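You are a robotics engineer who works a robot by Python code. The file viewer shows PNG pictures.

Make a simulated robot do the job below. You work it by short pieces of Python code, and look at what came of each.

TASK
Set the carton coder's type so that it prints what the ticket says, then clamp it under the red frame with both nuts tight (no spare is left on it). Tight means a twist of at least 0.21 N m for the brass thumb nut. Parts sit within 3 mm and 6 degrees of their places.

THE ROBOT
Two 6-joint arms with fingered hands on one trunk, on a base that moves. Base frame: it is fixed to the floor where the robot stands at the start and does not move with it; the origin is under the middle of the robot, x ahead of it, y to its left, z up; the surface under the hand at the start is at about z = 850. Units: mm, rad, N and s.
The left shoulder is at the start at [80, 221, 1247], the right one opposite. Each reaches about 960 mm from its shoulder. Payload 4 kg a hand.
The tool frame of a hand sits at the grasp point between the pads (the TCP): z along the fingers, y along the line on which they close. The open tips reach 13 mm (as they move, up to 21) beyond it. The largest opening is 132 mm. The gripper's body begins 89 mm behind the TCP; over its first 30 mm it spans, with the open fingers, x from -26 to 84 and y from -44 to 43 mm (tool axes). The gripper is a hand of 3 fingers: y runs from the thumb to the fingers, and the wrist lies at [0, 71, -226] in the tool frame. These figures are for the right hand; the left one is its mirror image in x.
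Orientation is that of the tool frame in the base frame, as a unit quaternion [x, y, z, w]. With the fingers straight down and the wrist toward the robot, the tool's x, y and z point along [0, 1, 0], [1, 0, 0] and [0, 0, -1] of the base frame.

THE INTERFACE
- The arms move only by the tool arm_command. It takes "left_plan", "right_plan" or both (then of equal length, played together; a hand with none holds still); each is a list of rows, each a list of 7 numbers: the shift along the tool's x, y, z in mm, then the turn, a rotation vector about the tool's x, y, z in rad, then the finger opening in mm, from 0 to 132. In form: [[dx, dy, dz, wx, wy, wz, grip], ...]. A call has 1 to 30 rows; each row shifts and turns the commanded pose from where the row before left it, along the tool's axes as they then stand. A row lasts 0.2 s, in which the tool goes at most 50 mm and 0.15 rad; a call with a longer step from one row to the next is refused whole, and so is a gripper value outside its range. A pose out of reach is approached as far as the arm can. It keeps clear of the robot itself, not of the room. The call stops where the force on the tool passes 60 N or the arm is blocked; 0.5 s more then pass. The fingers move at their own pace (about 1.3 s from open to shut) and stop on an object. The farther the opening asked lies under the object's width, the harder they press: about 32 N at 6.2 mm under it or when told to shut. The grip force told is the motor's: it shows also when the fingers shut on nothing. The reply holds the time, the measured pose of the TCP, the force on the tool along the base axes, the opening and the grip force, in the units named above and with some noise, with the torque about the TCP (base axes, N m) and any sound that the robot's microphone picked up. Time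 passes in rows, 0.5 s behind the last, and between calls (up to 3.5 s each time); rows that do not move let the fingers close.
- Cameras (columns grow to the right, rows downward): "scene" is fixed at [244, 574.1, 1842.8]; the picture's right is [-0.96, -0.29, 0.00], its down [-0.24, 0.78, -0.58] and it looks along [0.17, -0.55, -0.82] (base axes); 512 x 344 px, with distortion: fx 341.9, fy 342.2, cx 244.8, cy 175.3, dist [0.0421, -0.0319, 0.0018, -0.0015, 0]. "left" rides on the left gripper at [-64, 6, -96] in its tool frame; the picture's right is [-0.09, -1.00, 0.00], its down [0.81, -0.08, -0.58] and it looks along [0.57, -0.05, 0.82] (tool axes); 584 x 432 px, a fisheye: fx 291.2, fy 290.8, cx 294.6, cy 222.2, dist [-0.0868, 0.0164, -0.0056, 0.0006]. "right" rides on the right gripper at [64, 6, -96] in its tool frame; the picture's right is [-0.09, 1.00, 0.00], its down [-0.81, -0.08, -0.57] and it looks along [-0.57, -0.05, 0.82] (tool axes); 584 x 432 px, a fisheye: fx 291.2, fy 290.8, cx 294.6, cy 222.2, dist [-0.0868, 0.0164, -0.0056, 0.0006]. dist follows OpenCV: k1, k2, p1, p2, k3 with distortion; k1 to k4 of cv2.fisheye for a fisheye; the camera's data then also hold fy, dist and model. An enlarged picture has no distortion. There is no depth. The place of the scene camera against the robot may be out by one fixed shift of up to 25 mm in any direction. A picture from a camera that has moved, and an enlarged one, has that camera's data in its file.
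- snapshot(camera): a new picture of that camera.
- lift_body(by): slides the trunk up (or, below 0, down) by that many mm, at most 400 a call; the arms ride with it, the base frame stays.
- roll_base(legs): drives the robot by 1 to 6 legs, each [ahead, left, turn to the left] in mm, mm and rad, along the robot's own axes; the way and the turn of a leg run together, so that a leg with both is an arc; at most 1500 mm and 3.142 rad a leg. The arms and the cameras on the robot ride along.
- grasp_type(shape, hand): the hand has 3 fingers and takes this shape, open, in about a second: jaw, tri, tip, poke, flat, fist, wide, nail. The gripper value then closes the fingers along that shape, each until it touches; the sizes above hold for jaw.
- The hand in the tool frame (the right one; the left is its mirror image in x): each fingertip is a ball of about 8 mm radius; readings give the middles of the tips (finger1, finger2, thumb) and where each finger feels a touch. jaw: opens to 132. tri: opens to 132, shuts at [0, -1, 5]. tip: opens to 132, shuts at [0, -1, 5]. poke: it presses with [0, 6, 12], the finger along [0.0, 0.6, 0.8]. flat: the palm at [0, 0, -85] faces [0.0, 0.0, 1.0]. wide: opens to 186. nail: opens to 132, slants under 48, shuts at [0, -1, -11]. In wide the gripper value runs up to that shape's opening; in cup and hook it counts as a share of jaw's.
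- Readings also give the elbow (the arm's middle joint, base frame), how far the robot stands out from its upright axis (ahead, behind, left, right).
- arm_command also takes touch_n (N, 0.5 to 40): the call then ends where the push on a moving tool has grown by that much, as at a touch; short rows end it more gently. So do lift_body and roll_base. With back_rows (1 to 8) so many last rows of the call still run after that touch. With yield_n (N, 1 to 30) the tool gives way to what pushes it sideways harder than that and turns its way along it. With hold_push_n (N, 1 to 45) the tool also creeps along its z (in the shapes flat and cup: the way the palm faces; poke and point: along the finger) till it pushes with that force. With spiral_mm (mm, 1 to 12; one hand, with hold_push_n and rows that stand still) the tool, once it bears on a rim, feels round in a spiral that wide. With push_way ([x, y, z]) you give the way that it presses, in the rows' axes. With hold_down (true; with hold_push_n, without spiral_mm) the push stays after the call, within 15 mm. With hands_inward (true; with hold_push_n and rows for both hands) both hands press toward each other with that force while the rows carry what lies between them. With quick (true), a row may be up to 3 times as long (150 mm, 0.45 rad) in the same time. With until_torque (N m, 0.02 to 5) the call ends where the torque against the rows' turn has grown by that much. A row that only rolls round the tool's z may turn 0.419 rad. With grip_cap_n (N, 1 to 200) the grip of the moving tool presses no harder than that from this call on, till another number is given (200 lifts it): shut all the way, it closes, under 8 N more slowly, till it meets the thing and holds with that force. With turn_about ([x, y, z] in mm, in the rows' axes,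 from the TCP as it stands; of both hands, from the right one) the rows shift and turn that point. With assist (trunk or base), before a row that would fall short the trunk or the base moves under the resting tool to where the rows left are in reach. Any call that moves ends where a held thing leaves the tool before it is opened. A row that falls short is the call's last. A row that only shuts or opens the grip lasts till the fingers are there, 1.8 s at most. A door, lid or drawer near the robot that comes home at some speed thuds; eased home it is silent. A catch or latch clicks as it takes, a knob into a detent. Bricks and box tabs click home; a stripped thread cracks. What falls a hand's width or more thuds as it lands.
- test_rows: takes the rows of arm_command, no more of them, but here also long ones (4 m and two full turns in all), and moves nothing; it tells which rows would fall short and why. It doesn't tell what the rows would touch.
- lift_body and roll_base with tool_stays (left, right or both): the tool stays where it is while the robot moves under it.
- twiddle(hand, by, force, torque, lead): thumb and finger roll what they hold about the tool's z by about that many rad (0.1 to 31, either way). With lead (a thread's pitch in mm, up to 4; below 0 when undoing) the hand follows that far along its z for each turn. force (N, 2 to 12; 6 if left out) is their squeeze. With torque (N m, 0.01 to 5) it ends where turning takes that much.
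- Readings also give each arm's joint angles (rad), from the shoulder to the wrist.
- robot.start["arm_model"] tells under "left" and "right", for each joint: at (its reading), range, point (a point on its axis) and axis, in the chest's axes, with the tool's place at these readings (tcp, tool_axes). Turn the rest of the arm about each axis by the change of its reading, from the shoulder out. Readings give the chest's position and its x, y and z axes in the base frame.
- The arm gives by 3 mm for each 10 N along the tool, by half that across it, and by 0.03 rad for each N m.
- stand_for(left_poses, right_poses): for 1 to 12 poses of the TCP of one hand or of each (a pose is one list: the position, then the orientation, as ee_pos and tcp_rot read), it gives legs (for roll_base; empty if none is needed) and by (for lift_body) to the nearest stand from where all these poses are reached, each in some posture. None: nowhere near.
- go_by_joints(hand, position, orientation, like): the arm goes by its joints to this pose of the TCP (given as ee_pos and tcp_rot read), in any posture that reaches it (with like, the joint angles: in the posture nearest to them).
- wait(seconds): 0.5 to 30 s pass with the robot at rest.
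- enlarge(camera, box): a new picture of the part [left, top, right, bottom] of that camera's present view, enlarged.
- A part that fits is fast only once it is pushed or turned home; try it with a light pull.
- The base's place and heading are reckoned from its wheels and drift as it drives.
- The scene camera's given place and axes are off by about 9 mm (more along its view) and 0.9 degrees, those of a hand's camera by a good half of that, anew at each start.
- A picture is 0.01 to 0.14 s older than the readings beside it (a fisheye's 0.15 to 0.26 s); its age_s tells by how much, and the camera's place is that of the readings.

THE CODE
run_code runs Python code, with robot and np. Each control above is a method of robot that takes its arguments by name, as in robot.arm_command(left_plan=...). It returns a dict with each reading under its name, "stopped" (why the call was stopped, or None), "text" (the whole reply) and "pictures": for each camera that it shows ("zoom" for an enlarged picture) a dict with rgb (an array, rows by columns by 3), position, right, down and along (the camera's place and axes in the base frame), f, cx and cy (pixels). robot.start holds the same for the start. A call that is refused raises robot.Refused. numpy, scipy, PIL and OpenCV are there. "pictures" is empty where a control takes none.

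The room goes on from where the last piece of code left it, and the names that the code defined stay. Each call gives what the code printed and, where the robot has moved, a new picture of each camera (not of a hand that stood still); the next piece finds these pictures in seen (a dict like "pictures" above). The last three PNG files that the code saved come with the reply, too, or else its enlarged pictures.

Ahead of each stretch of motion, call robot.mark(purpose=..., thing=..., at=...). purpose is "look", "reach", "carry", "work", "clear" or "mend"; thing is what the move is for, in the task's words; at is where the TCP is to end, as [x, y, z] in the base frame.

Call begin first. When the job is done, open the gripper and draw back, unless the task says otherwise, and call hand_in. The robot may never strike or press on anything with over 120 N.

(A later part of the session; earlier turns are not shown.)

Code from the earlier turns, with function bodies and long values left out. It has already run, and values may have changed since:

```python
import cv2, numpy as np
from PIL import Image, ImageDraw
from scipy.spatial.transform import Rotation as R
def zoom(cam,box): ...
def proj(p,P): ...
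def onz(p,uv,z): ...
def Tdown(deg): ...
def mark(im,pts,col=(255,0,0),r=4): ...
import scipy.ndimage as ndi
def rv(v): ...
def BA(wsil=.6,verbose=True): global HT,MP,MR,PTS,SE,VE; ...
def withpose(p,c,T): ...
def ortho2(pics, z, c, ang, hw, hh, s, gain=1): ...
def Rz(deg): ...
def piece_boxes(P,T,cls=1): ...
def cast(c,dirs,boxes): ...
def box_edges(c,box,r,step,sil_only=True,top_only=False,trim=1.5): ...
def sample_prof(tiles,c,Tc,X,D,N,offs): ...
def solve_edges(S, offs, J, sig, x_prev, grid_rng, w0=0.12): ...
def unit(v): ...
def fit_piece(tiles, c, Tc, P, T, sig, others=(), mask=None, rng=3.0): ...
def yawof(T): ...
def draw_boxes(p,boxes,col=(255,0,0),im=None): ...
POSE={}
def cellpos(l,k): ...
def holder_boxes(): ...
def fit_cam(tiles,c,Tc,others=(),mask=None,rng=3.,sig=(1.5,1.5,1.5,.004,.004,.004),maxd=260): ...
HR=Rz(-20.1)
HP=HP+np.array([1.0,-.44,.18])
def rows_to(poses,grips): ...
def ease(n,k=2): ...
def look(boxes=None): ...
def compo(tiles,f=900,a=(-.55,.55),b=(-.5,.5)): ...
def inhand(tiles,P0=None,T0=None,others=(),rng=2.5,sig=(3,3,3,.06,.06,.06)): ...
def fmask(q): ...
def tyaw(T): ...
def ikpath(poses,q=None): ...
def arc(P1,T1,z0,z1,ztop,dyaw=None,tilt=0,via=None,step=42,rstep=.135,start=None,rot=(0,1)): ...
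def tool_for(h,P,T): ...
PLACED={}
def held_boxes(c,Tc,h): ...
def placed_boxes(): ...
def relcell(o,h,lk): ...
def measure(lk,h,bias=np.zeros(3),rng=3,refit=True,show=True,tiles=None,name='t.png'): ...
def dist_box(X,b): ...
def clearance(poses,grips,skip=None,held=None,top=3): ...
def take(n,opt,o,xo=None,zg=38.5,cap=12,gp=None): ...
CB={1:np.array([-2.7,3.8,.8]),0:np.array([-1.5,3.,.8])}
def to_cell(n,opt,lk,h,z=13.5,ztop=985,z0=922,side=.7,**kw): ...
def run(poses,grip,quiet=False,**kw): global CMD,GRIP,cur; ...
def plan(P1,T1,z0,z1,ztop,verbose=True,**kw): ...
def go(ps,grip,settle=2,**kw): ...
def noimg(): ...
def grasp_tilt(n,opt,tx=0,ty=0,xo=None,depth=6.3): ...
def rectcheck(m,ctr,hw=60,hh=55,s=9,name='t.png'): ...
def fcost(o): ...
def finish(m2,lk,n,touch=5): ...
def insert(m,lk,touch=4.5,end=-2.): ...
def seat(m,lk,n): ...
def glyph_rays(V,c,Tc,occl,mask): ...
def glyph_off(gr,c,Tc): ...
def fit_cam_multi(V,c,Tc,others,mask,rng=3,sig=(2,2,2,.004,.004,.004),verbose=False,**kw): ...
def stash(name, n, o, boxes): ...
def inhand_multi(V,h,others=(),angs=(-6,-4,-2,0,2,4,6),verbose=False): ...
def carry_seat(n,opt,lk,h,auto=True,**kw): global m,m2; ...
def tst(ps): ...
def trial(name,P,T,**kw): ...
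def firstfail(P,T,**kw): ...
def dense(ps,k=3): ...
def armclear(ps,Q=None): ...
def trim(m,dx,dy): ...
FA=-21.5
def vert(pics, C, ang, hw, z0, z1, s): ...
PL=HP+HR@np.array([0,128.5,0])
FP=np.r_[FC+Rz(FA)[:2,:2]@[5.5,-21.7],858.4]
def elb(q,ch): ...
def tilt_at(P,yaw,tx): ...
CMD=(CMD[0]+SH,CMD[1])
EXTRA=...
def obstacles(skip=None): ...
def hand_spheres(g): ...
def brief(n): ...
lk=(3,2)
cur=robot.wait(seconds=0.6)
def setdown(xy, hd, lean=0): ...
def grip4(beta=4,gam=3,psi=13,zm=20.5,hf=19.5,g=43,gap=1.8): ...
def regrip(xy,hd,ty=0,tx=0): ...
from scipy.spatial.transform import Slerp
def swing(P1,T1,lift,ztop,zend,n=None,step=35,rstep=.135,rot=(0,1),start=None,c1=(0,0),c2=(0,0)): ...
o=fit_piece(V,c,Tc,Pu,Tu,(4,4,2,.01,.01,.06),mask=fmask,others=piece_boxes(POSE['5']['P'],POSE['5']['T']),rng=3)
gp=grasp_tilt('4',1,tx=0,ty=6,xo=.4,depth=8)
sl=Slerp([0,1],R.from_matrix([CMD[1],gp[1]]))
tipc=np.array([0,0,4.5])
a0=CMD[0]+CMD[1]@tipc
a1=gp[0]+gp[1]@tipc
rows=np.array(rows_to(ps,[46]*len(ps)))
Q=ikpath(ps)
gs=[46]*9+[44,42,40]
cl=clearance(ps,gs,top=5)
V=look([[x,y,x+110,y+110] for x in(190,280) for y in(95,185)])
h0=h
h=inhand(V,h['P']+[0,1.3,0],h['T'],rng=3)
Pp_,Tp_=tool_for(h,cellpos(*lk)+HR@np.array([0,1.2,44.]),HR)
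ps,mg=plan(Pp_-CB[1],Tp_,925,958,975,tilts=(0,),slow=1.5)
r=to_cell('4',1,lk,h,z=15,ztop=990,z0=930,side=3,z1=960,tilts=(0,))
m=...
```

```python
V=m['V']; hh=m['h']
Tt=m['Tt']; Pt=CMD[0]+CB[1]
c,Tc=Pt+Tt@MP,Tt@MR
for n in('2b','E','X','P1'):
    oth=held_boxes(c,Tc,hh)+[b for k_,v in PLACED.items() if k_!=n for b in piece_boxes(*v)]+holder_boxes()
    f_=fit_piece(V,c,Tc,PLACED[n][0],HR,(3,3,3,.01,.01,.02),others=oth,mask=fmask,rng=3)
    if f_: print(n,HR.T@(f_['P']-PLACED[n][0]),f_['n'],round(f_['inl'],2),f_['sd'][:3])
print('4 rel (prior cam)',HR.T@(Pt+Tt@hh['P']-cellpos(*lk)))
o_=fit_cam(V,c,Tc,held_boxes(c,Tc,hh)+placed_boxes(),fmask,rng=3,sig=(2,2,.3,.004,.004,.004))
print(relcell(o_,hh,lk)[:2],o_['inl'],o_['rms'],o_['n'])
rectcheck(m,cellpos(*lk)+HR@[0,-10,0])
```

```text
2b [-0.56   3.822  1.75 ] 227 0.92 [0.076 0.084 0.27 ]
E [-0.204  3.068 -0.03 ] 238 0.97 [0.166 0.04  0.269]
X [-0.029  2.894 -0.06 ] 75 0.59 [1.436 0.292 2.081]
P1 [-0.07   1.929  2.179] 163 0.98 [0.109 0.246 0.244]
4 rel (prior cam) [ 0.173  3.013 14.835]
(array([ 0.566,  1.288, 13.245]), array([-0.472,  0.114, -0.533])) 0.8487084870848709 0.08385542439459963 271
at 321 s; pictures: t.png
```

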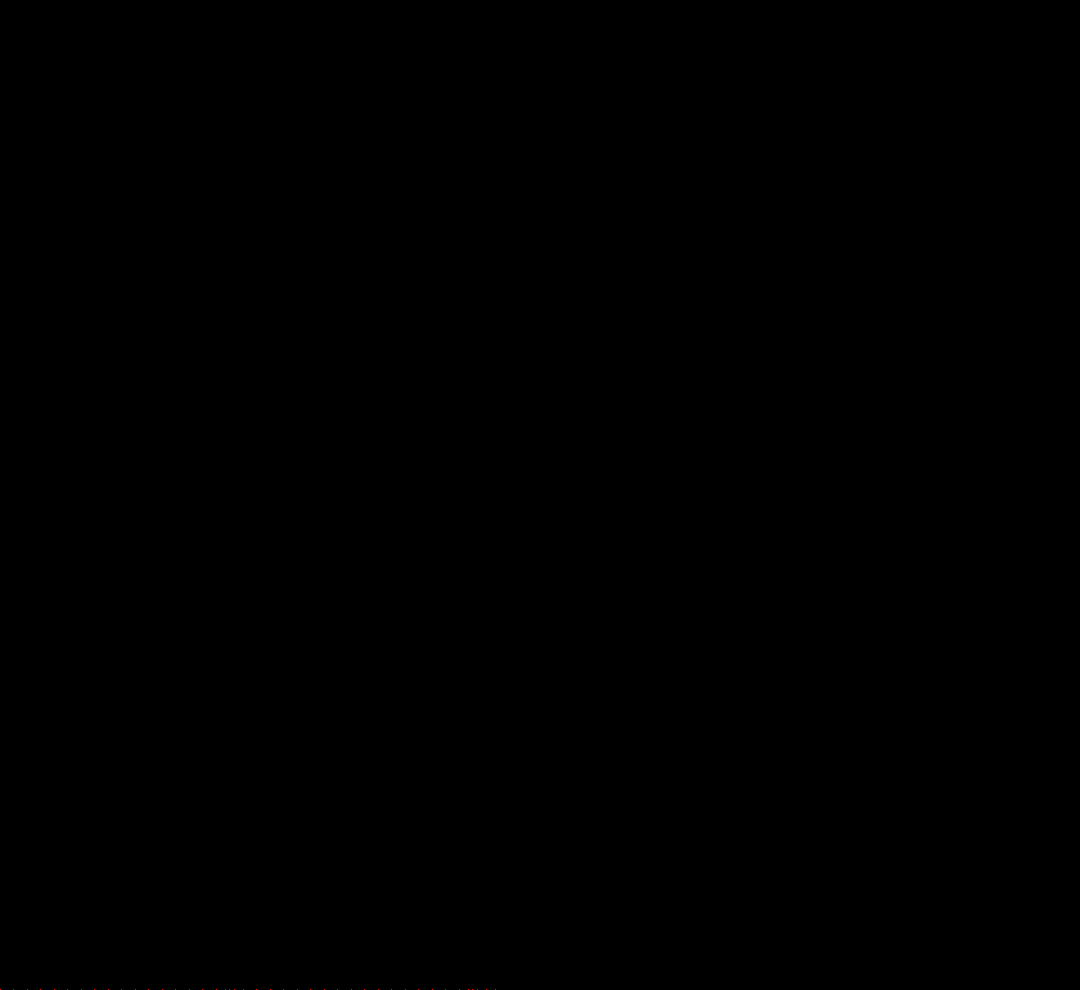

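```python
brief('rectcheck'); brief('holder_boxes'); print(HB if 'HB' in globals() else '')
ctr=(HR.T@(cellpos(*lk)-HP))[:2]; print(ctr)
rectcheck(m,ctr+[15,0],hw=60,hh=55)
```

```text
## rectcheck (m, ctr, hw=60, hh=55, s=9, name='t.png') 
  
  m 'V' [] p l0 ->p withpose p, m 'o' [] 'c' [] m 'o' [] 'Tc' [] (3) JB ->pp ->p HP HR np array|self ctr 0 [] ctr 1 [] 0 l3 (1) @ + ->C 
  np ascontiguousarray|self ortho2 pp HP 2 [] HD 'h' [] + 0.15 - C yawof HR (1) hw, hh s 1.8 (8) (1) ->im 
  holder_boxes (0) ->B, T ->Hh, _ 
  HR T B, C - @ ->q 
  (-1, 1) ->sx 
  (-1, 1) ->sy 
  np arange|self 0 Hh 0 [] 0.01 + 1.5 (3) ->t (255, 0, 0) im int np clip|self hh, q 0 [] - sx t * - s * 0 im shape 0 [] 1 - (3) (1) int np clip|self hw, q 1 [] - sy Hh 1 [] * - s * 0 im shape 1 [] 1 - (3) (1) t2 -> JB 
  np arange|self 0 Hh 1 [] 0.01 + 1.5 (3) ->t (255, 0, 0) im int np clip|self hh, q 0 [] - sx, Hh 0 [] * - s * 0 im shape 0 [] 1 - (3) (1) int np clip|self hw, q 1 [] - sy t * - s * 0 im shape 1 [] 1 - (3) (1) t2 -> JB JB 
  JB 
  JB 
  
  Image fromarray|self im (1) save|self name (1) ret 
  
  ->p
## holder_boxes () 
  
  l0 ->B HD ->H 
  (-1, 0, 1) ->l 
  (-1, 1) ->s, B append|self HP HR np array|self l, H 'lp' [] * s, H 'cl' [] H 'tw' [] + * 2 / + 0 H 'h' [] 2 / l3 (1) @ + HR np array|self H 'tw' [] 7 H 'p' [] * H 'td' [] + 2 + H 'h' [] l3 (1) 2 / 2 t4 (1) JB 
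  range 8 (1) ->k, B append|self HP HR np array|self l, H 'lp' [] * k 3.5 - H 'p' [] * H 'h' [] 2 / l3 (1) @ + HR np array|self H 'cl' [] H 'td' [] H 'h' [] l3 (1) 2 / 2 t4 (1) JB JB 
  
  B ret

[-54. -56.]
at 321 s; pictures: t.png
```

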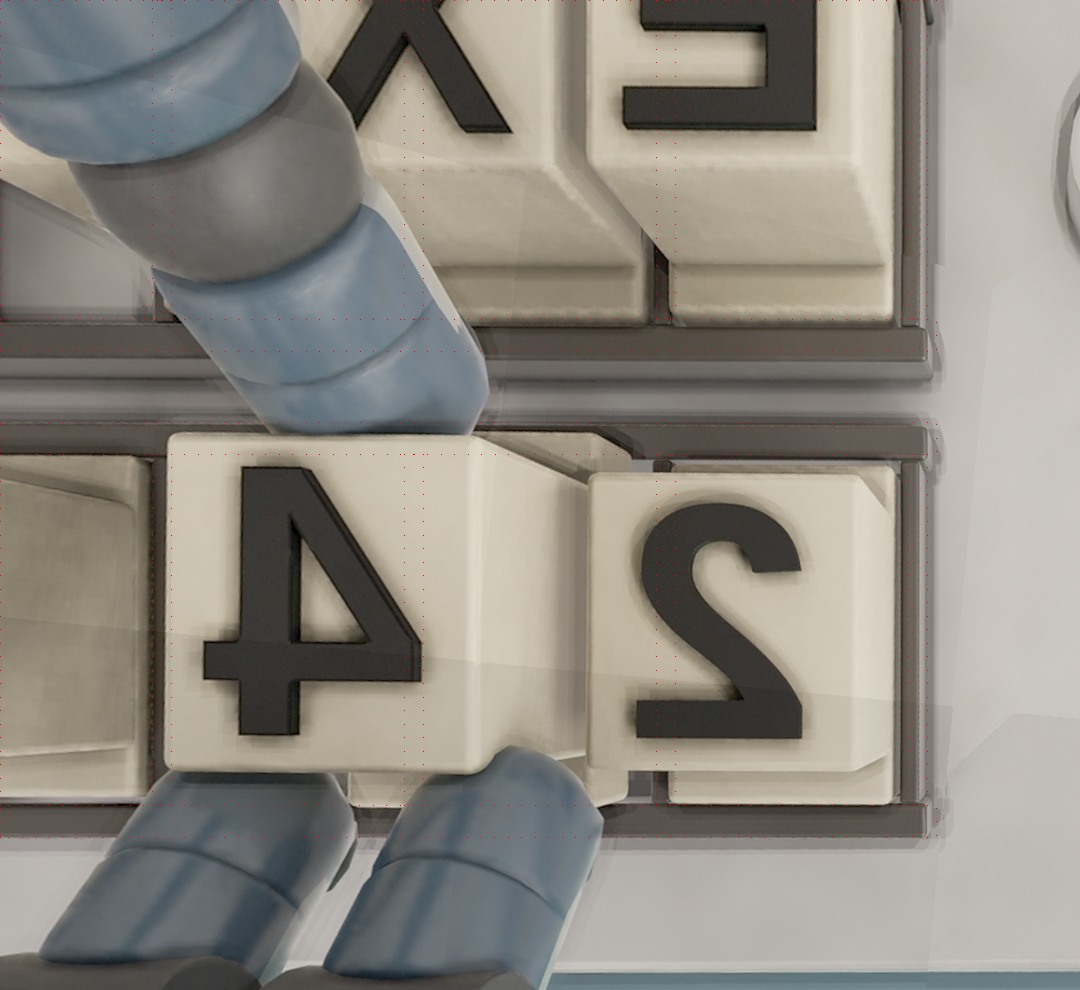

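```python
trim(m,0,-0.25); m['d'][2]=12.8
robot.mark(purpose='carry',thing='type 4',at=(CMD[0]-[0,0,13]).tolist())
ok,m2=seat(m,lk,'4')
```

```text
t 322.4 stop: None pos [275.2 -97.5 907.1] off [ 2.61  -1.472  1.441] rot [ -4.   1. -12.] F [-0.5, -0.4, 0.1] w 24.4 g 11.1
glyphs {'E': [-0.8, 0.4], 'A2': [0.3, -0.1], 'P1': [0.3, -0.7], 'A1': [0.3, -0.5], 'C': [0.3, -0.1], '2b': [0.0, 0.1]} turn in hand [-0.006 -0.344 -0.035] holder fit n 367 inl 0.86 rms 0.087 sd [0.3   0.295 0.259] | hand [-3.417 -1.908 35.733] n 92 inl 1.00 | REL [0.408 0.493 0.497] [ 0.477 -0.447 -0.039] bias [0.443 1.26  1.245]
SEATED 4
at 322 s; pictures: scene, right, t.png
```

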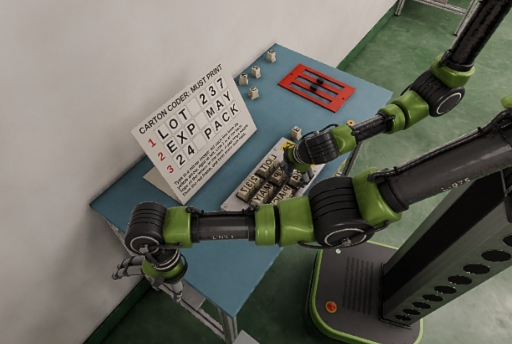

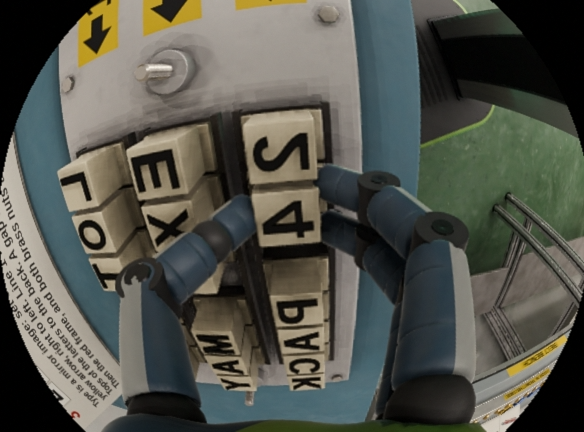

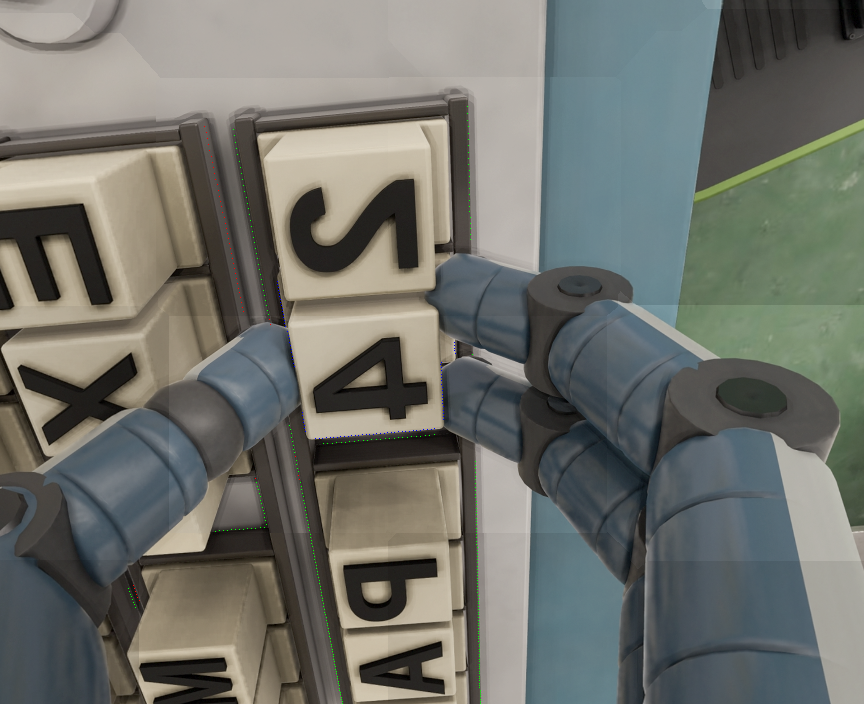

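```python
FP0=np.array([FP[0],FP[1],850.4]); TF=Rz(FA-90)   # frame: x across, y along the long side, origin bottom centre
print(FP,FA)
Tg=Tdown(FA+90); Pg=FP0+[0,0,22-5.5+4.6]-Tg@[0,-0.6,0]
ps,mg=plan(Pg+[0,0,30],Tg,937,930,975,tilts=(0,6,12))
g=[33,33]+list(np.minimum(78,np.linspace(40,140,len(ps)-2)))
print(tst(ps),clearance(ps[2:],g[2:],top=4),mg)
if mg>0.05 and 'every' in tst(ps):
    robot.mark(purpose='clear',thing='type 4',at=(CMD[0]+[0,0,30]).tolist())
    run([CMD],33,quiet=True)
    robot.mark(purpose='reach',thing='red frame',at=Pg.tolist())
    r=go(ps,g,settle=3)
    V=look([[x,y,x+110,y+110] for x in(103,195,287,379) for y in(0,92,184,276)])
    c,Tc=CMD[0]+CMD[1]@MP,CMD[1]@MR
    cp=withpose(compo(V,f=620,a=(-.75,.75),b=(-.85,.6)),c,Tc)
    def frame_boxes(P,T):
        B=[(P+T@[x,0,4],T,np.array([hx,99.5,4]),3) for x,hx in[(-27,12.5),(27,12.5),(-78.5,10),(78.5,10)]]
        B+=[(P+T@[0,y,4],T,np.array([88.5,21.25,4]),3) for y in(-120.75,120.75)]
        B+=[(P+T@[x,0,15],T,np.array([5,15,7]),4) for x in(-27,27)]
        return B
    Image.fromarray(draw_boxes(cp,frame_boxes(FP0,TF),(0,255,0))).save('a.png')
    print(cur['right_fingertips'])
```

```text
[ 284.164 -630.206  858.4  ] -21.5
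rows 17 dyaw -92 tilt 0 margin 0.63 at 5 max dq 0.15
every row is in reach [('frame', 15.7), ('posts', 21.6), ('2b', 24.7), ('E', 25.6)] 0.6322908747895368
t 328.3 stop: None pos [ 281.2 -632.1  901.9] off [-3.184 -2.452  0.4  ] rot [ 4. -3. -7.] F [-0.3, 0.2, -0.3] w 78.9 g 0.1
[[11.9, 47.4, 5.2], [-12.3, 46.6, 6.0], [-0.1, -48.0, 5.2]]
at 328 s; pictures: scene, right, a.png
```

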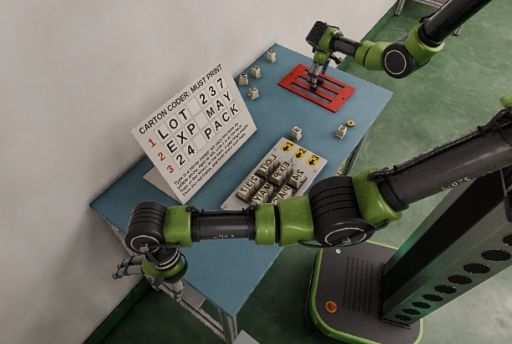

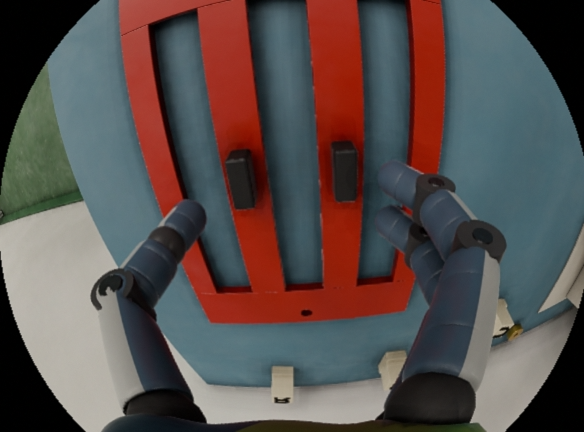

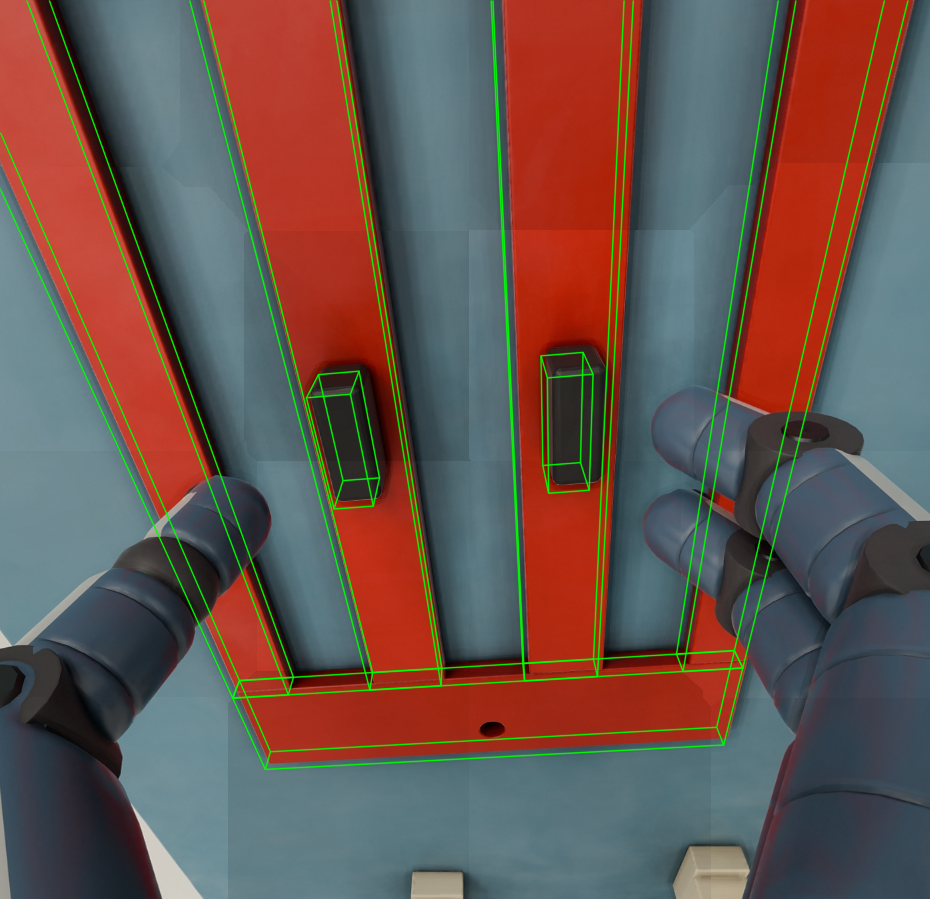

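```python
FD=dict(sw=29.,sl=199.,W=177.,L=284.,t=8.)
def frame_boxes(P,T,lugs=True):
    d=FD; t=d['t']; hi=(54-d['sw'])/2; ho=(d['W']/2-54-d['sw']/2)/2; he=(d['L']-d['sl'])/4
    B=[(P+T@[x,0,t/2],T,np.array([hx,d['sl']/2+2,t/2]),3) for x,hx in[(-27,hi),(27,hi),(-d['W']/2+ho,ho),(d['W']/2-ho,ho)]]
    B+=[(P+T@[0,y,t/2],T,np.array([d['W']/2,he,t/2]),3) for y in(-d['L']/2+he,d['L']/2-he)]
    if lugs: B+=[(P+T@[x,0,t+7],T,np.array([5,15,7]),4) for x in(-27,27)]
    return B
def fit_frame(tiles,c,Tc,P,T,sig,others=(),mask=None,rng=3.,maxd=270):
    P=np.array(P,float); T=T.copy(); tot=np.zeros(6); sig=np.array(sig,float)
    for it in range(3):
        al=frame_boxes(P,T); bx=al[:6]
        E=[box_edges(c,b,0.6,1.5) for b in bx]; X,D,N,K=[np.concatenate(z) for z in zip(*E)]
        ib=cast(c,unit(X+N*0.8-c),al)[1]; ok=(ib<0)&(np.linalg.norm(X-c,axis=1)<maxd)
        oth=list(others)+al[6:]
        for s_ in(1.5,-1.5):
            t=cast(c,unit(X+N*s_-c),oth)[0]; ok&=t>np.linalg.norm(X-c,axis=1)-1
        if mask is not None: ok&=mask((X-c)@Tc)
        X,D,N=X[ok],D[ok],N[ok]; R_=rng+1 if it==0 else 1.5; offs=np.arange(-R_,R_+.01,.08)
        pr,ok=sample_prof(tiles,c,Tc,X,D,N,offs); X,D,N,pr=X[ok],D[ok],N[ok],pr[ok]
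        f=1.5*(pr[...,0]-pr[...,1])/(pr[...,0]+pr[...,1]+.1)
        S=np.maximum(0,-np.gradient(ndi.gaussian_filter1d(f,1.5,axis=1),axis=1)/.08)
        C=P+T[:,2]*8; J=np.hstack([N,np.cross(X-C,N)])
        x,e,inl,sd=solve_edges(S,offs,J,sig,tot,rng if it==0 else 0); tot+=x
        dR=rv(x[3:]); P=C+x[:3]+dR@(P-C); T=dR@T
    return dict(P=P,T=T,n=len(X),inl=float(inl.mean()),rms=float(np.sqrt((e[inl]**2).mean())),sd=sd,X=X,ok=inl,e=e,N=N)
def hmask(g):
    def f(q):
        S=hand_spheres(g); S=S[S[:,2]>-80]; Cs=(S[:,:3]-MP)@MR; d=unit(q)
        t=d@Cs.T; dist=np.sqrt(np.maximum(0,(Cs**2).sum(1)[None]-t**2))
        return (dist>S[:,3][None]+4).all(1)
    return f
of=fit_frame(V,c,Tc,FP0,TF,(4,4,2,.008,.008,.03),mask=hmask(78),rng=4)
print(of['P']-FP0,R.from_matrix(of['T']@TF.T).as_rotvec(True),of['n'],of['inl'],of['rms'],of['sd'])
q=(of['X']-of['P'])@of['T']; nq=of['N']@of['T']
keys={}
for a,nn,e in zip(q,nq,of['e']):
    k=('x',round(a[0]/3)*3,round(a[2]/8)*8) if abs(nn[0])>.3 and abs(nn[1])<.2 else ('y',round(a[1]/3)*3,round(a[2]/8)*8)
    keys.setdefault(k,[]).append(e)
for k in sorted(keys):
    if len(keys[k])>6: print(k,len(keys[k]),round(np.median(keys[k]),2),round(np.std(keys[k]),2))
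cp=withpose(compo(V,f=1500,a=(-.32,.3),b=(-.33,.02)),c,Tc); cp['rgb']=(255*(cp['rgb']/255.)**.6).astype(np.uint8)
Image.fromarray(draw_boxes(cp,frame_boxes(of['P'],of['T']),(0,255,0))).save('a.png')
```

```text
[-2.665  3.065 -0.109] [-0.185 -0.103  0.006] 1146 0.824607329842932 0.12390090725690153 [0.041 0.022 0.027 0.    0.    0.   ]
('x', -87, 8) 78 -0.32 0.1
('x', -69, 0) 79 -0.12 0.13
('x', -39, 8) 125 -0.0 0.08
('x', -15, 0) 132 -0.01 0.23
('x', 15, 0) 132 0.03 0.06
('x', 39, 8) 125 0.01 0.12
('x', 69, 0) 106 -0.19 0.17
('x', 87, 8) 144 -0.26 0.22
('y', -99, 0) 53 -0.09 0.02
('y', 99, 0) 56 -0.28 0.03
('y', 141, 8) 116 -0.02 0.02
at 328 s; pictures: a.png
```

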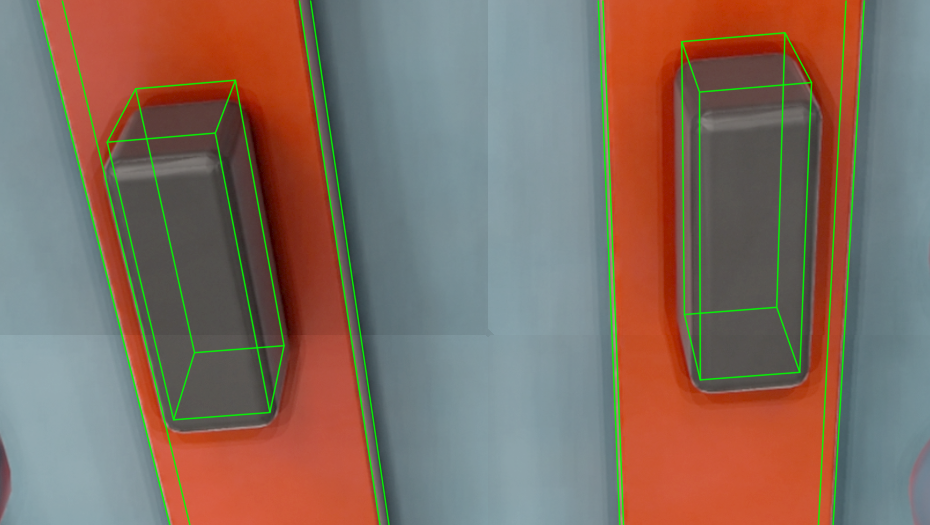

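```python
def fz(uv,z):
    X=onz(cp,uv,of['P'][2]+z); return np.round((X-of['P'])@of['T'],1)
print('near bottom',fz((188,103),8),fz((735,56),8))
for hz in(13,14,15,16,17):
    print(hz,'near top',fz((165,160),8+hz),fz((758,113),8+hz),'far top',fz((225,430),8+hz),fz((750,391),8+hz),'outer',fz((135,300),8+hz),fz((815,250),8+hz))
print('inner bottom',fz((268,200),8),fz((676,150),8))
```

```text
near bottom [ 27.1 -13.1   8. ] [-27.2 -13.1   8.1]
13 near top [ 27.3 -12.4  21. ] [-27.5 -12.2  21.1] far top [27.2 17.4 20.9] [-27.2  17.4  21. ] outer [33.3  1.7 20.9] [-33.2   2.1  21.1]
14 near top [ 27.1 -12.8  22. ] [-27.3 -12.6  22.1] far top [27.  16.8 21.9] [-27.1  16.8  22. ] outer [33.   1.2 21.9] [-33.    1.6  22.1]
15 near top [ 26.8 -13.2  23. ] [-27.1 -13.   23.1] far top [26.7 16.2 22.9] [-26.9  16.2  23. ] outer [32.7  0.7 22.9] [-32.8   1.1  23.1]
16 near top [ 26.6 -13.6  24. ] [-27.  -13.4  24.1] far top [26.5 15.6 23.9] [-26.8  15.6  24. ] outer [32.4  0.2 23.9] [-32.6   0.6  24.1]
17 near top [ 26.3 -14.   25. ] [-26.8 -13.7  25.1] far top [26.2 15.  24.9] [-26.6  15.   25. ] outer [32.1 -0.3 24.9] [-32.4   0.1  25.1]
inner bottom [20.9 -2.1  8. ] [-21.4  -3.9   8.1]
at 328 s; pictures: none, as the robot has not moved
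```

```python
V2=V+look([[260,270,350,340],[140,0,230,60],[240,0,330,60],[330,0,420,60]])
pp=[withpose(p,c,Tc) for p in V2]
im=ortho2(pp,of['P'][2]+8,of['P'],yawof(of['T']),160,60,6,1.3)
print(im.shape)
im=np.ascontiguousarray(im)
for y in(-142,-128.5,-99.5,0,99.5,128.5,142):
    u_=int((160-y)*6); im[::4,u_]=(255,255,0)
Image.fromarray(im).save('a.png')
s_=zoom('scene',[270,55,365,120]); Image.fromarray(s_['rgb']).save('b.png')
```

```text
(720, 1920, 3)
at 328 s; pictures: a.png, b.png
```

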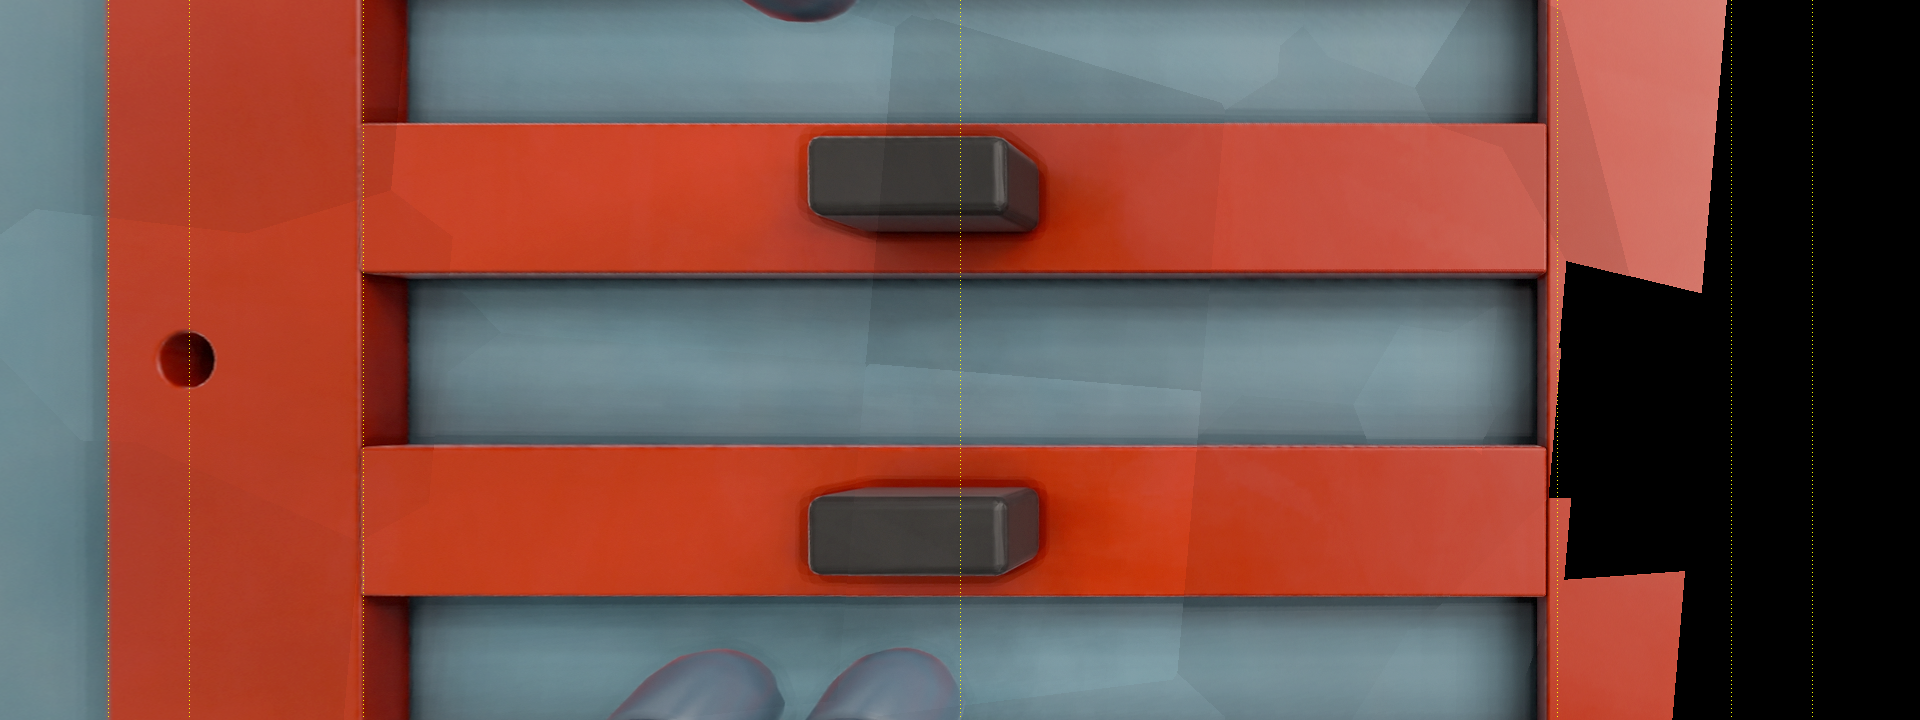

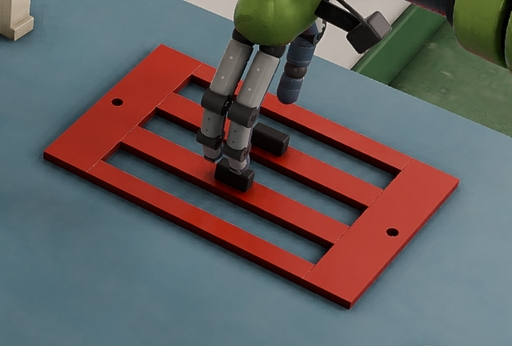

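```python
FD.update(sl=198.,L=282.4,W=176.5)
def frame_boxes(P,T,lugs=True):
    d=FD; t=d['t']; hi=(54-d['sw'])/2; ho=(d['W']/2-54-d['sw']/2)/2; he=(d['L']-d['sl'])/4
    B=[(P+T@[x,0,t/2],T,np.array([hx,d['sl']/2+2,t/2]),3) for x,hx in[(-27,hi),(27,hi),(-d['W']/2+ho,ho),(d['W']/2-ho,ho)]]
    B+=[(P+T@[0,y,t/2],T,np.array([d['W']/2,he,t/2]),3) for y in(-d['L']/2+he,d['L']/2-he)]
    if lugs: B+=[(P+T@[x,0,t+7.7],T,np.array([6,15,7.7]),4) for x in(-27,27)]
    return B
of=fit_frame(V,c,Tc,of['P']+of['T']@[0,1,0],of['T'],(2,2,2,.008,.008,.03),mask=hmask(78),rng=1.5)
print(of['P']-FP0,R.from_matrix(of['T']@TF.T).as_rotvec(True),of['n'],of['inl'],of['rms'])
Tg=Tdown(yawof(of['T'])+180); Pg=of['P']+[0,0,17.3+4.8]-Tg@[0,-0.5,0]+of['T']@[0,.2,0]
print(Pg,tyaw(Tg))
ps=[(Pg+[0,0,z],Tg) for z in(20,10,3,0,0,0)]
r=run(ps,76,touch_n=4)
V=look([[x,y,x+110,y+110] for x in(103,195,287,379) for y in(0,92,184,276)])
hf=fit_frame(V,MP,MR,Tg.T@(of['P']-Pg),Tg.T@of['T'],(2,2,2,.01,.01,.02),mask=hmask(76),rng=2.5)
print(hf['P'],hf['inl'],hf['n'],np.round((np.array(cur['right_fingertips'])-hf['P'])@hf['T'],1),np.round((np.array([0,0,4.8])-hf['P'])@hf['T'],1))
cp=withpose(compo(V,f=900,a=(-.5,.5),b=(-.5,.3)),MP,MR)
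Image.fromarray(draw_boxes(cp,frame_boxes(hf['P'],hf['T']),(0,255,0))).save('a.png')
```

```text
[-1.435  2.572 -0.121] [-0.111  0.071  0.023] 1143 0.9562554680664916 0.09508543559712669
[ 283.099 -627.241  872.379] 68.52257572531533
t 330.1 stop: None pos [ 280.8 -630.   872.5] off [-2.299 -2.759  0.121] rot [ 4. -1. -7.] F [-0.7, 0.3, 0.4] w 76.6 g 0.1
[-0.018 -1.412 23.312] 0.9382835101253616 1037 [[-46.  -12.6  18.8]
 [-46.5  11.5  18. ]
 [ 45.7   0.2  18.3]] [-1.4 -0.  18.5]
at 330 s; pictures: scene, right, a.png
```

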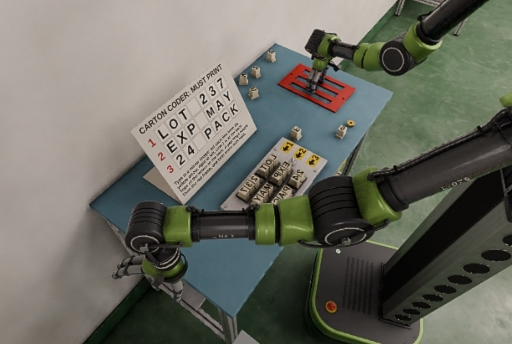

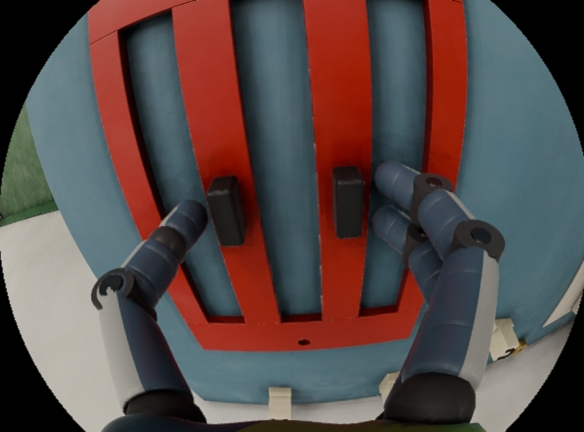

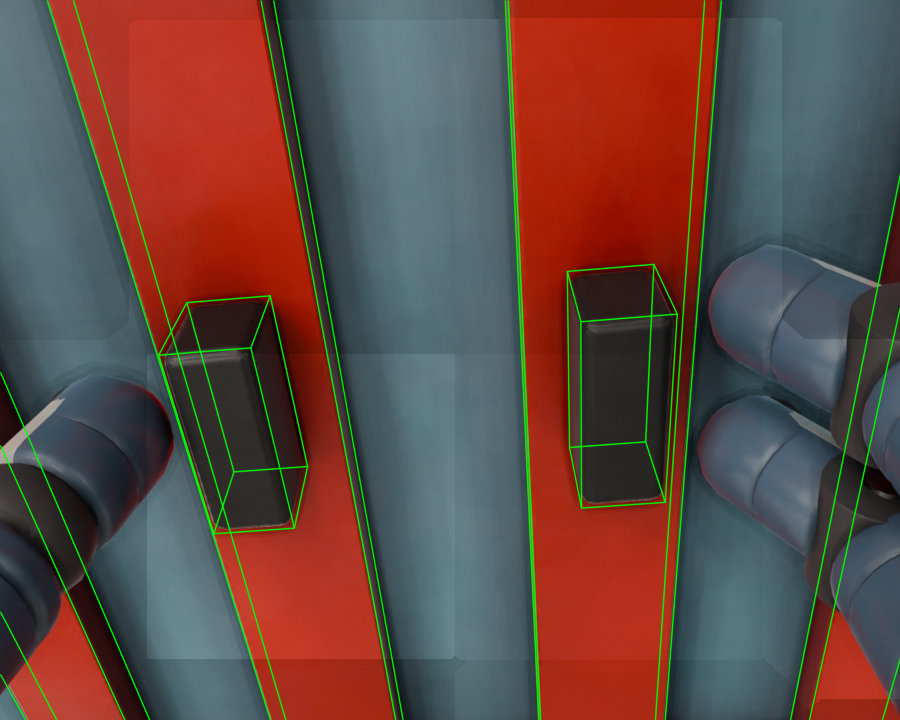

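```python
Pg2=CMD[0]-[0,0,1.4]
r=run([(Pg2,CMD[1])]*2,70,quiet=True)
r=run([CMD],0,grip_cap_n=28)
print(cur['right_fingertips'],cur.get('right_touch'))
V=look([[x,y,x+110,y+110] for x in(103,195,287,379) for y in(0,92,184,276)])
hf=fit_frame(V,MP,MR,hf['P']-[0,0,1.4],hf['T'],(2,2,2,.01,.01,.02),mask=hmask(66),rng=2.5)
print(hf['P'],hf['inl'],hf['n'],np.round((np.array(cur['right_fingertips'])-hf['P'])@hf['T'],1),R.from_matrix(Tdown(180)@hf['T']).as_rotvec(True))
def frame_tool(h,z,dxy=(0,0),dyaw=0):
    Tq=HR@Rz(dyaw); Pq=np.r_[HP[:2],z]+HR@np.r_[dxy,0]
    T=Tq@h['T'].T; return Pq-T@h['P'],T
BF=np.array([0.4,1.3,0.5])
Pf,Tf=frame_tool(hf,919)
ps,mg=plan(Pf-BF,Tf,925,965,985,tilts=(0,),via=(-25,0),slow=1.5,step=36,rstep=.11) if False else (arc(Pf-BF,Tf,925,962,985,via=(-25,0),slow=1.5,step=38,rstep=.11,rot=(.1,.9)),0)
Q=ikpath(ps); print(len(ps),Q[:,7].min(),tst(ps))
def fclear(ps,h):
    pts=np.array([(x,y,0) for x in np.linspace(-88,88,12) for y in np.linspace(-141,141,19)])
    X=np.vstack([p+(h['P']+pts@h['T'].T)@t.T for p,t in ps]); O=obstacles('frame')
    return sorted([(round(min(dist_box(X,b).min() for b in bs),1),n) for n,bs in O.items()])[:5]
print(fclear(dense(ps[1:-4]),hf),fclear(ps[-1:],hf)); print(np.round([p for p,_ in ps]).tolist())
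noimg()
```

```text
t 332.3 stop: None pos [ 280.3 -629.8  872.8] off [-2.799 -2.559  1.821] rot [10. -2. -9.] F [-1.1, -0.5, 0.3] w 60.3 g 27.9
[[11.8, 38.2, 4.9], [-12.4, 37.7, 5.1], [0.0, -39.9, 3.5]] [[12.3, 36.5, 11.4], [-9.4, 35.8, 10.9], [-0.3, -33.3, 4.5]]
[-0.038 -1.264 21.024] 0.9396039603960396 1010 [[-39.4 -11.8  16.3]
 [-38.9  12.4  16.1]
 [ 38.7  -0.1  17.4]] [ 0.006 -0.227  0.023]
22 0.5685606802872181 every row is in reach
[(np.float64(32.4), 'posts'), (np.float64(42.3), '2a'), (np.float64(42.3), '2b'), (np.float64(42.3), '3a'), (np.float64(42.3), '4')] [(np.float64(2.9), 'posts'), (np.float64(8.0), '2a'), (np.float64(8.0), '2b'), (np.float64(8.0), '3a'), (np.float64(8.0), '4')]
[[283.0, -627.0, 883.0], [283.0, -627.0, 906.0], [283.0, -626.0, 929.0], [285.0, -601.0, 946.0], [287.0, -566.0, 955.0], [287.0, -530.0, 961.0], [286.0, -495.0, 965.0], [285.0, -462.0, 968.0], [284.0, -430.0, 970.0], [284.0, -399.0, 972.0], [286.0, -368.0, 974.0], [288.0, -337.0, 975.0], [293.0, -306.0, 976.0], [299.0, -275.0, 976.0], [305.0, -243.0, 976.0], [313.0, -210.0, 976.0], [321.0, -176.0, 975.0], [330.0, -140.0, 974.0], [336.0, -104.0, 971.0], [341.0, -68.0, 966.0], [342.0, -62.0, 948.0], [342.0, -62.0, 940.0]]
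at 332 s; pictures: scene, right
```

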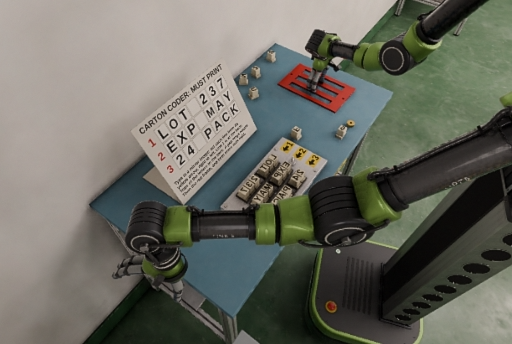

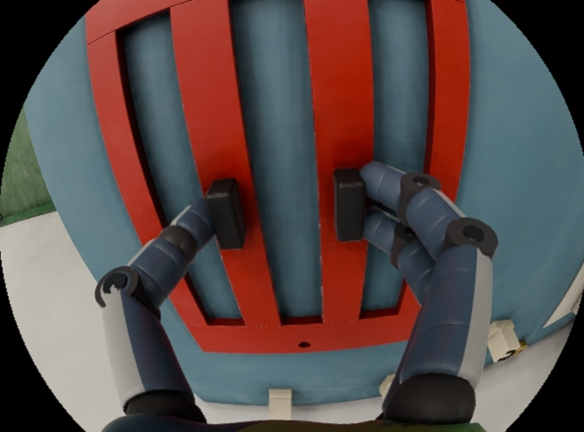

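```python
robot.mark(purpose='carry',thing='red frame',at=(Pf-[0,0,14]).tolist())
r=run([(CMD[0]+[0,0,z],CMD[1]) for z in(4,12,20,20)],0)
print(cur['right_moment'],cur['right_fingertips'],cur.get('right_touch'))
V=look([[x,y,x+110,y+110] for x in(103,195,287,379) for y in(0,92,184,276)])
h2=fit_frame(V,MP,MR,hf['P'],hf['T'],(2,2,2,.03,.03,.02),mask=hmask(66),rng=2.5)
dw=R.from_matrix(h2['T']@hf['T'].T).as_rotvec(True)
print(h2['P'],h2['inl'],h2['n'],dw)
if not r['stopped'] and np.abs(h2['P']-hf['P']).max()<1.2 and np.abs(dw).max()<1.5:
    hf=h2; Pf,Tf=frame_tool(hf,920)
    ps=arc(Pf-BF,Tf,925,962,985,via=(-25,0),slow=1.5,step=38,rstep=.11,rot=(.1,.9))
    print(tst(ps),fclear(dense(ps[1:-4]),hf))
    r=go(ps,0,settle=3)
    print(cur['right_moment'],cur['right_fingertips'],cur.get('right_touch'))
noimg()
```

```text
t 333.5 stop: None pos [ 280.9 -629.4  891.5] off [-2.199 -2.159  0.521] rot [ 2. -2. -7.] F [-0.4, 0.5, -7.2] w 60.4 g 28.0
[-0.03, -0.02, 0.0] [[11.5, 39.3, 5.4], [-11.2, 38.5, 5.8], [0.0, -39.9, 3.5]] [[12.7, 36.2, 10.1], [-9.8, 36.5, 10.7], [0.2, -32.7, 4.2]]
[ 0.003 -0.766 20.947] 0.9584158415841584 1010 [ 0.563  0.224 -0.049]
every row is in reach [(np.float64(32.6), 'posts'), (np.float64(42.4), '2b'), (np.float64(42.4), '4'), (np.float64(42.4), 'A1'), (np.float64(42.4), 'A2')]
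t 338.8 stop: None pos [345.2 -65.1 941.7] off [ 2.534 -2.353  1.244] rot [ -0.   1. -13.] F [0.4, -0.3, -7.4] w 59.5 g 27.8
[-0.02, -0.01, 0.02] [[12.6, 38.0, 5.0], [-11.2, 38.5, 5.8], [-0.4, -37.4, 2.9]] [[11.6, 33.7, 5.4], [-10.8, 33.0, 5.6], [-0.9, -33.5, 4.4]]
at 339 s; pictures: scene, right
```

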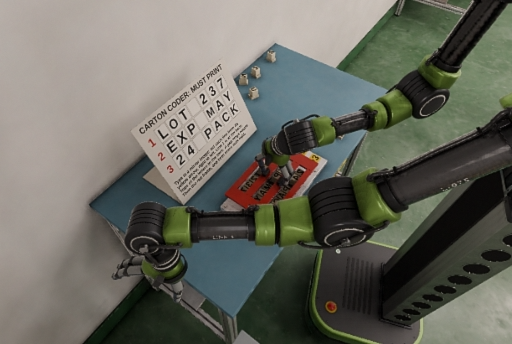

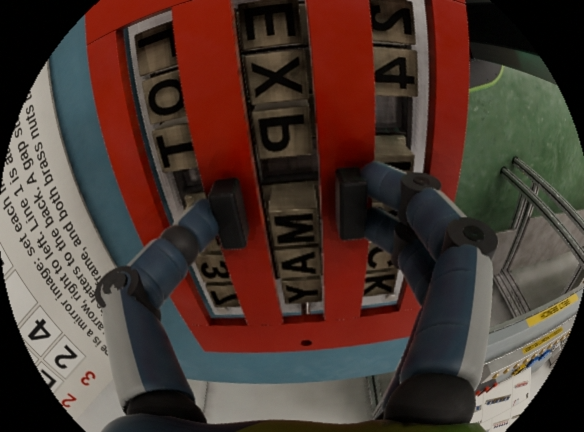

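```python
def fit_types(tiles,c,Tc,others,mask,sig=(3,3,2,.008,.008,.015),rng=3.,maxd=220):
    # rigid offset of all placed type (world frame) ; returns corrected camera
    c=np.array(c,float); Tc=Tc.copy(); tot=np.zeros(6); sig=np.array(sig,float); al=placed_boxes()
    oth0=[(Tc.T@(b[0]-c),Tc.T@b[1],b[2],b[3]) for b in others]
    for it in range(3):
        oth=[(c+Tc@b[0],Tc@b[1],b[2],b[3]) for b in oth0]
        bx=[piece_boxes(*v)[0] for v in PLACED.values()]
        E=[box_edges(c,b,1.1,1.0) for b in bx]; X,D,N,K=[np.concatenate(z) for z in zip(*E)]
        ok=(X[:,2]>HP[2]+37)&(np.linalg.norm(X-c,axis=1)<maxd); X,D,N=X[ok],D[ok],N[ok]; dd=np.linalg.norm(X-c,axis=1)
        t,ib,_=cast(c,unit(X+N*0.8-c),al); ok=(ib<0)|(t>dd+6)
        ok&=cast(c,unit(X-N*0.5-c),al)[0]>dd-3
        for s_ in(2.,-2.): ok&=cast(c,unit(X+N*s_-c),oth)[0]>dd-1
        ok&=mask((X-c)@Tc)
        X,D,N=X[ok],D[ok],N[ok]; R_=rng+1 if it==0 else 1.5; offs=np.arange(-R_,R_+.01,.08)
        pr,ok=sample_prof(tiles,c,Tc,X,D,N,offs); X,D,N,pr=X[ok],D[ok],N[ok],pr[ok]
        f=pr[...,0]*1.0+(pr[...,0]-pr[...,2])*2
        S=np.maximum(0,-np.gradient(ndi.gaussian_filter1d(f,1.5,axis=1),axis=1)/.08)
        C=HP+[0,0,40]; J=np.hstack([N,np.cross(X-C,N)])
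        x,e,inl,sd=solve_edges(S,offs,J,sig,tot,rng if it==0 else 0,w0=.25); tot+=x
        dR=rv(x[3:]); c=C+dR.T@(c-C-x[:3]); Tc=dR.T@Tc
    return dict(c=c,Tc=Tc,n=len(X),inl=float(inl.mean()),rms=float(np.sqrt((e[inl]**2).mean())),sd=sd,X=X,ok=inl,e=e,N=N)
def frame_rel(bias=BF,show=True):
    global hf,V,ot
    V=look([[x,y,x+110,y+110] for x in(103,195,287,379) for y in(0,92,184,276)])
    h2=fit_frame(V,MP,MR,hf['P'],hf['T'],(2,2,2,.03,.03,.02),mask=hmask(66),rng=2.5)
    print('in hand',h2['P'],round(h2['inl'],2),h2['n'],R.from_matrix(h2['T']@hf['T'].T).as_rotvec(True)); hf=h2
    Pt,Tt=CMD[0]+bias,CMD[1]
    ot=fit_types(V,Pt+Tt@MP,Tt@MR,frame_boxes(Pt+Tt@hf['P'],Tt@hf['T']),hmask(66))
    Tt=ot['Tc']@MR.T; Pt=ot['c']-Tt@MP; Pw,Tw=Pt+Tt@hf['P'],Tt@hf['T']
    d=HR.T@(Pw-HP); w=R.from_matrix(HR.T@Tw).as_rotvec(True)
    print('types n',ot['n'],'inl %.2f rms %.2f'%(ot['inl'],ot['rms']),'bias',Pt-CMD[0],'REL',d,'bottom z',round(Pw[2],1),'rot',w)
    if show:
        cp=withpose(compo(V,f=700,a=(-.7,.65),b=(-.9,.55)),ot['c'],ot['Tc']); cp['rgb']=(255*(cp['rgb']/255.)**.6).astype(np.uint8)
        im=mark(cp['rgb'],proj(cp,ot['X'][ot['ok']]),(0,255,0),0); im=mark(im,proj(cp,ot['X'][~ot['ok']]),(0,0,255),0)
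        im=mark(im,proj(cp,Pt+hf['X'][hf['ok']]@Tt.T),(255,255,0),0)
        im=mark(im,proj(cp,np.array([[PL[0],PL[1],z] for z in(885,890,895,900,905,909.7)])),(255,0,255),1)
        Image.fromarray(im).save('a.png')
    return dict(Pt=Pt,Tt=Tt,d=d,w=w,Pw=Pw,Tw=Tw)
mf=frame_rel()
```

```text
in hand [ 1.937 -0.048 21.315] 0.71 1007 [ 0.391 -0.06  -0.116]
types n 564 inl 0.53 rms 0.12 bias [ 0.55   1.414 -2.481] REL [-1.15  -1.703 46.181] bottom z 916.7 rot [ 0.24   0.99  -0.315]
at 339 s; pictures: a.png
```

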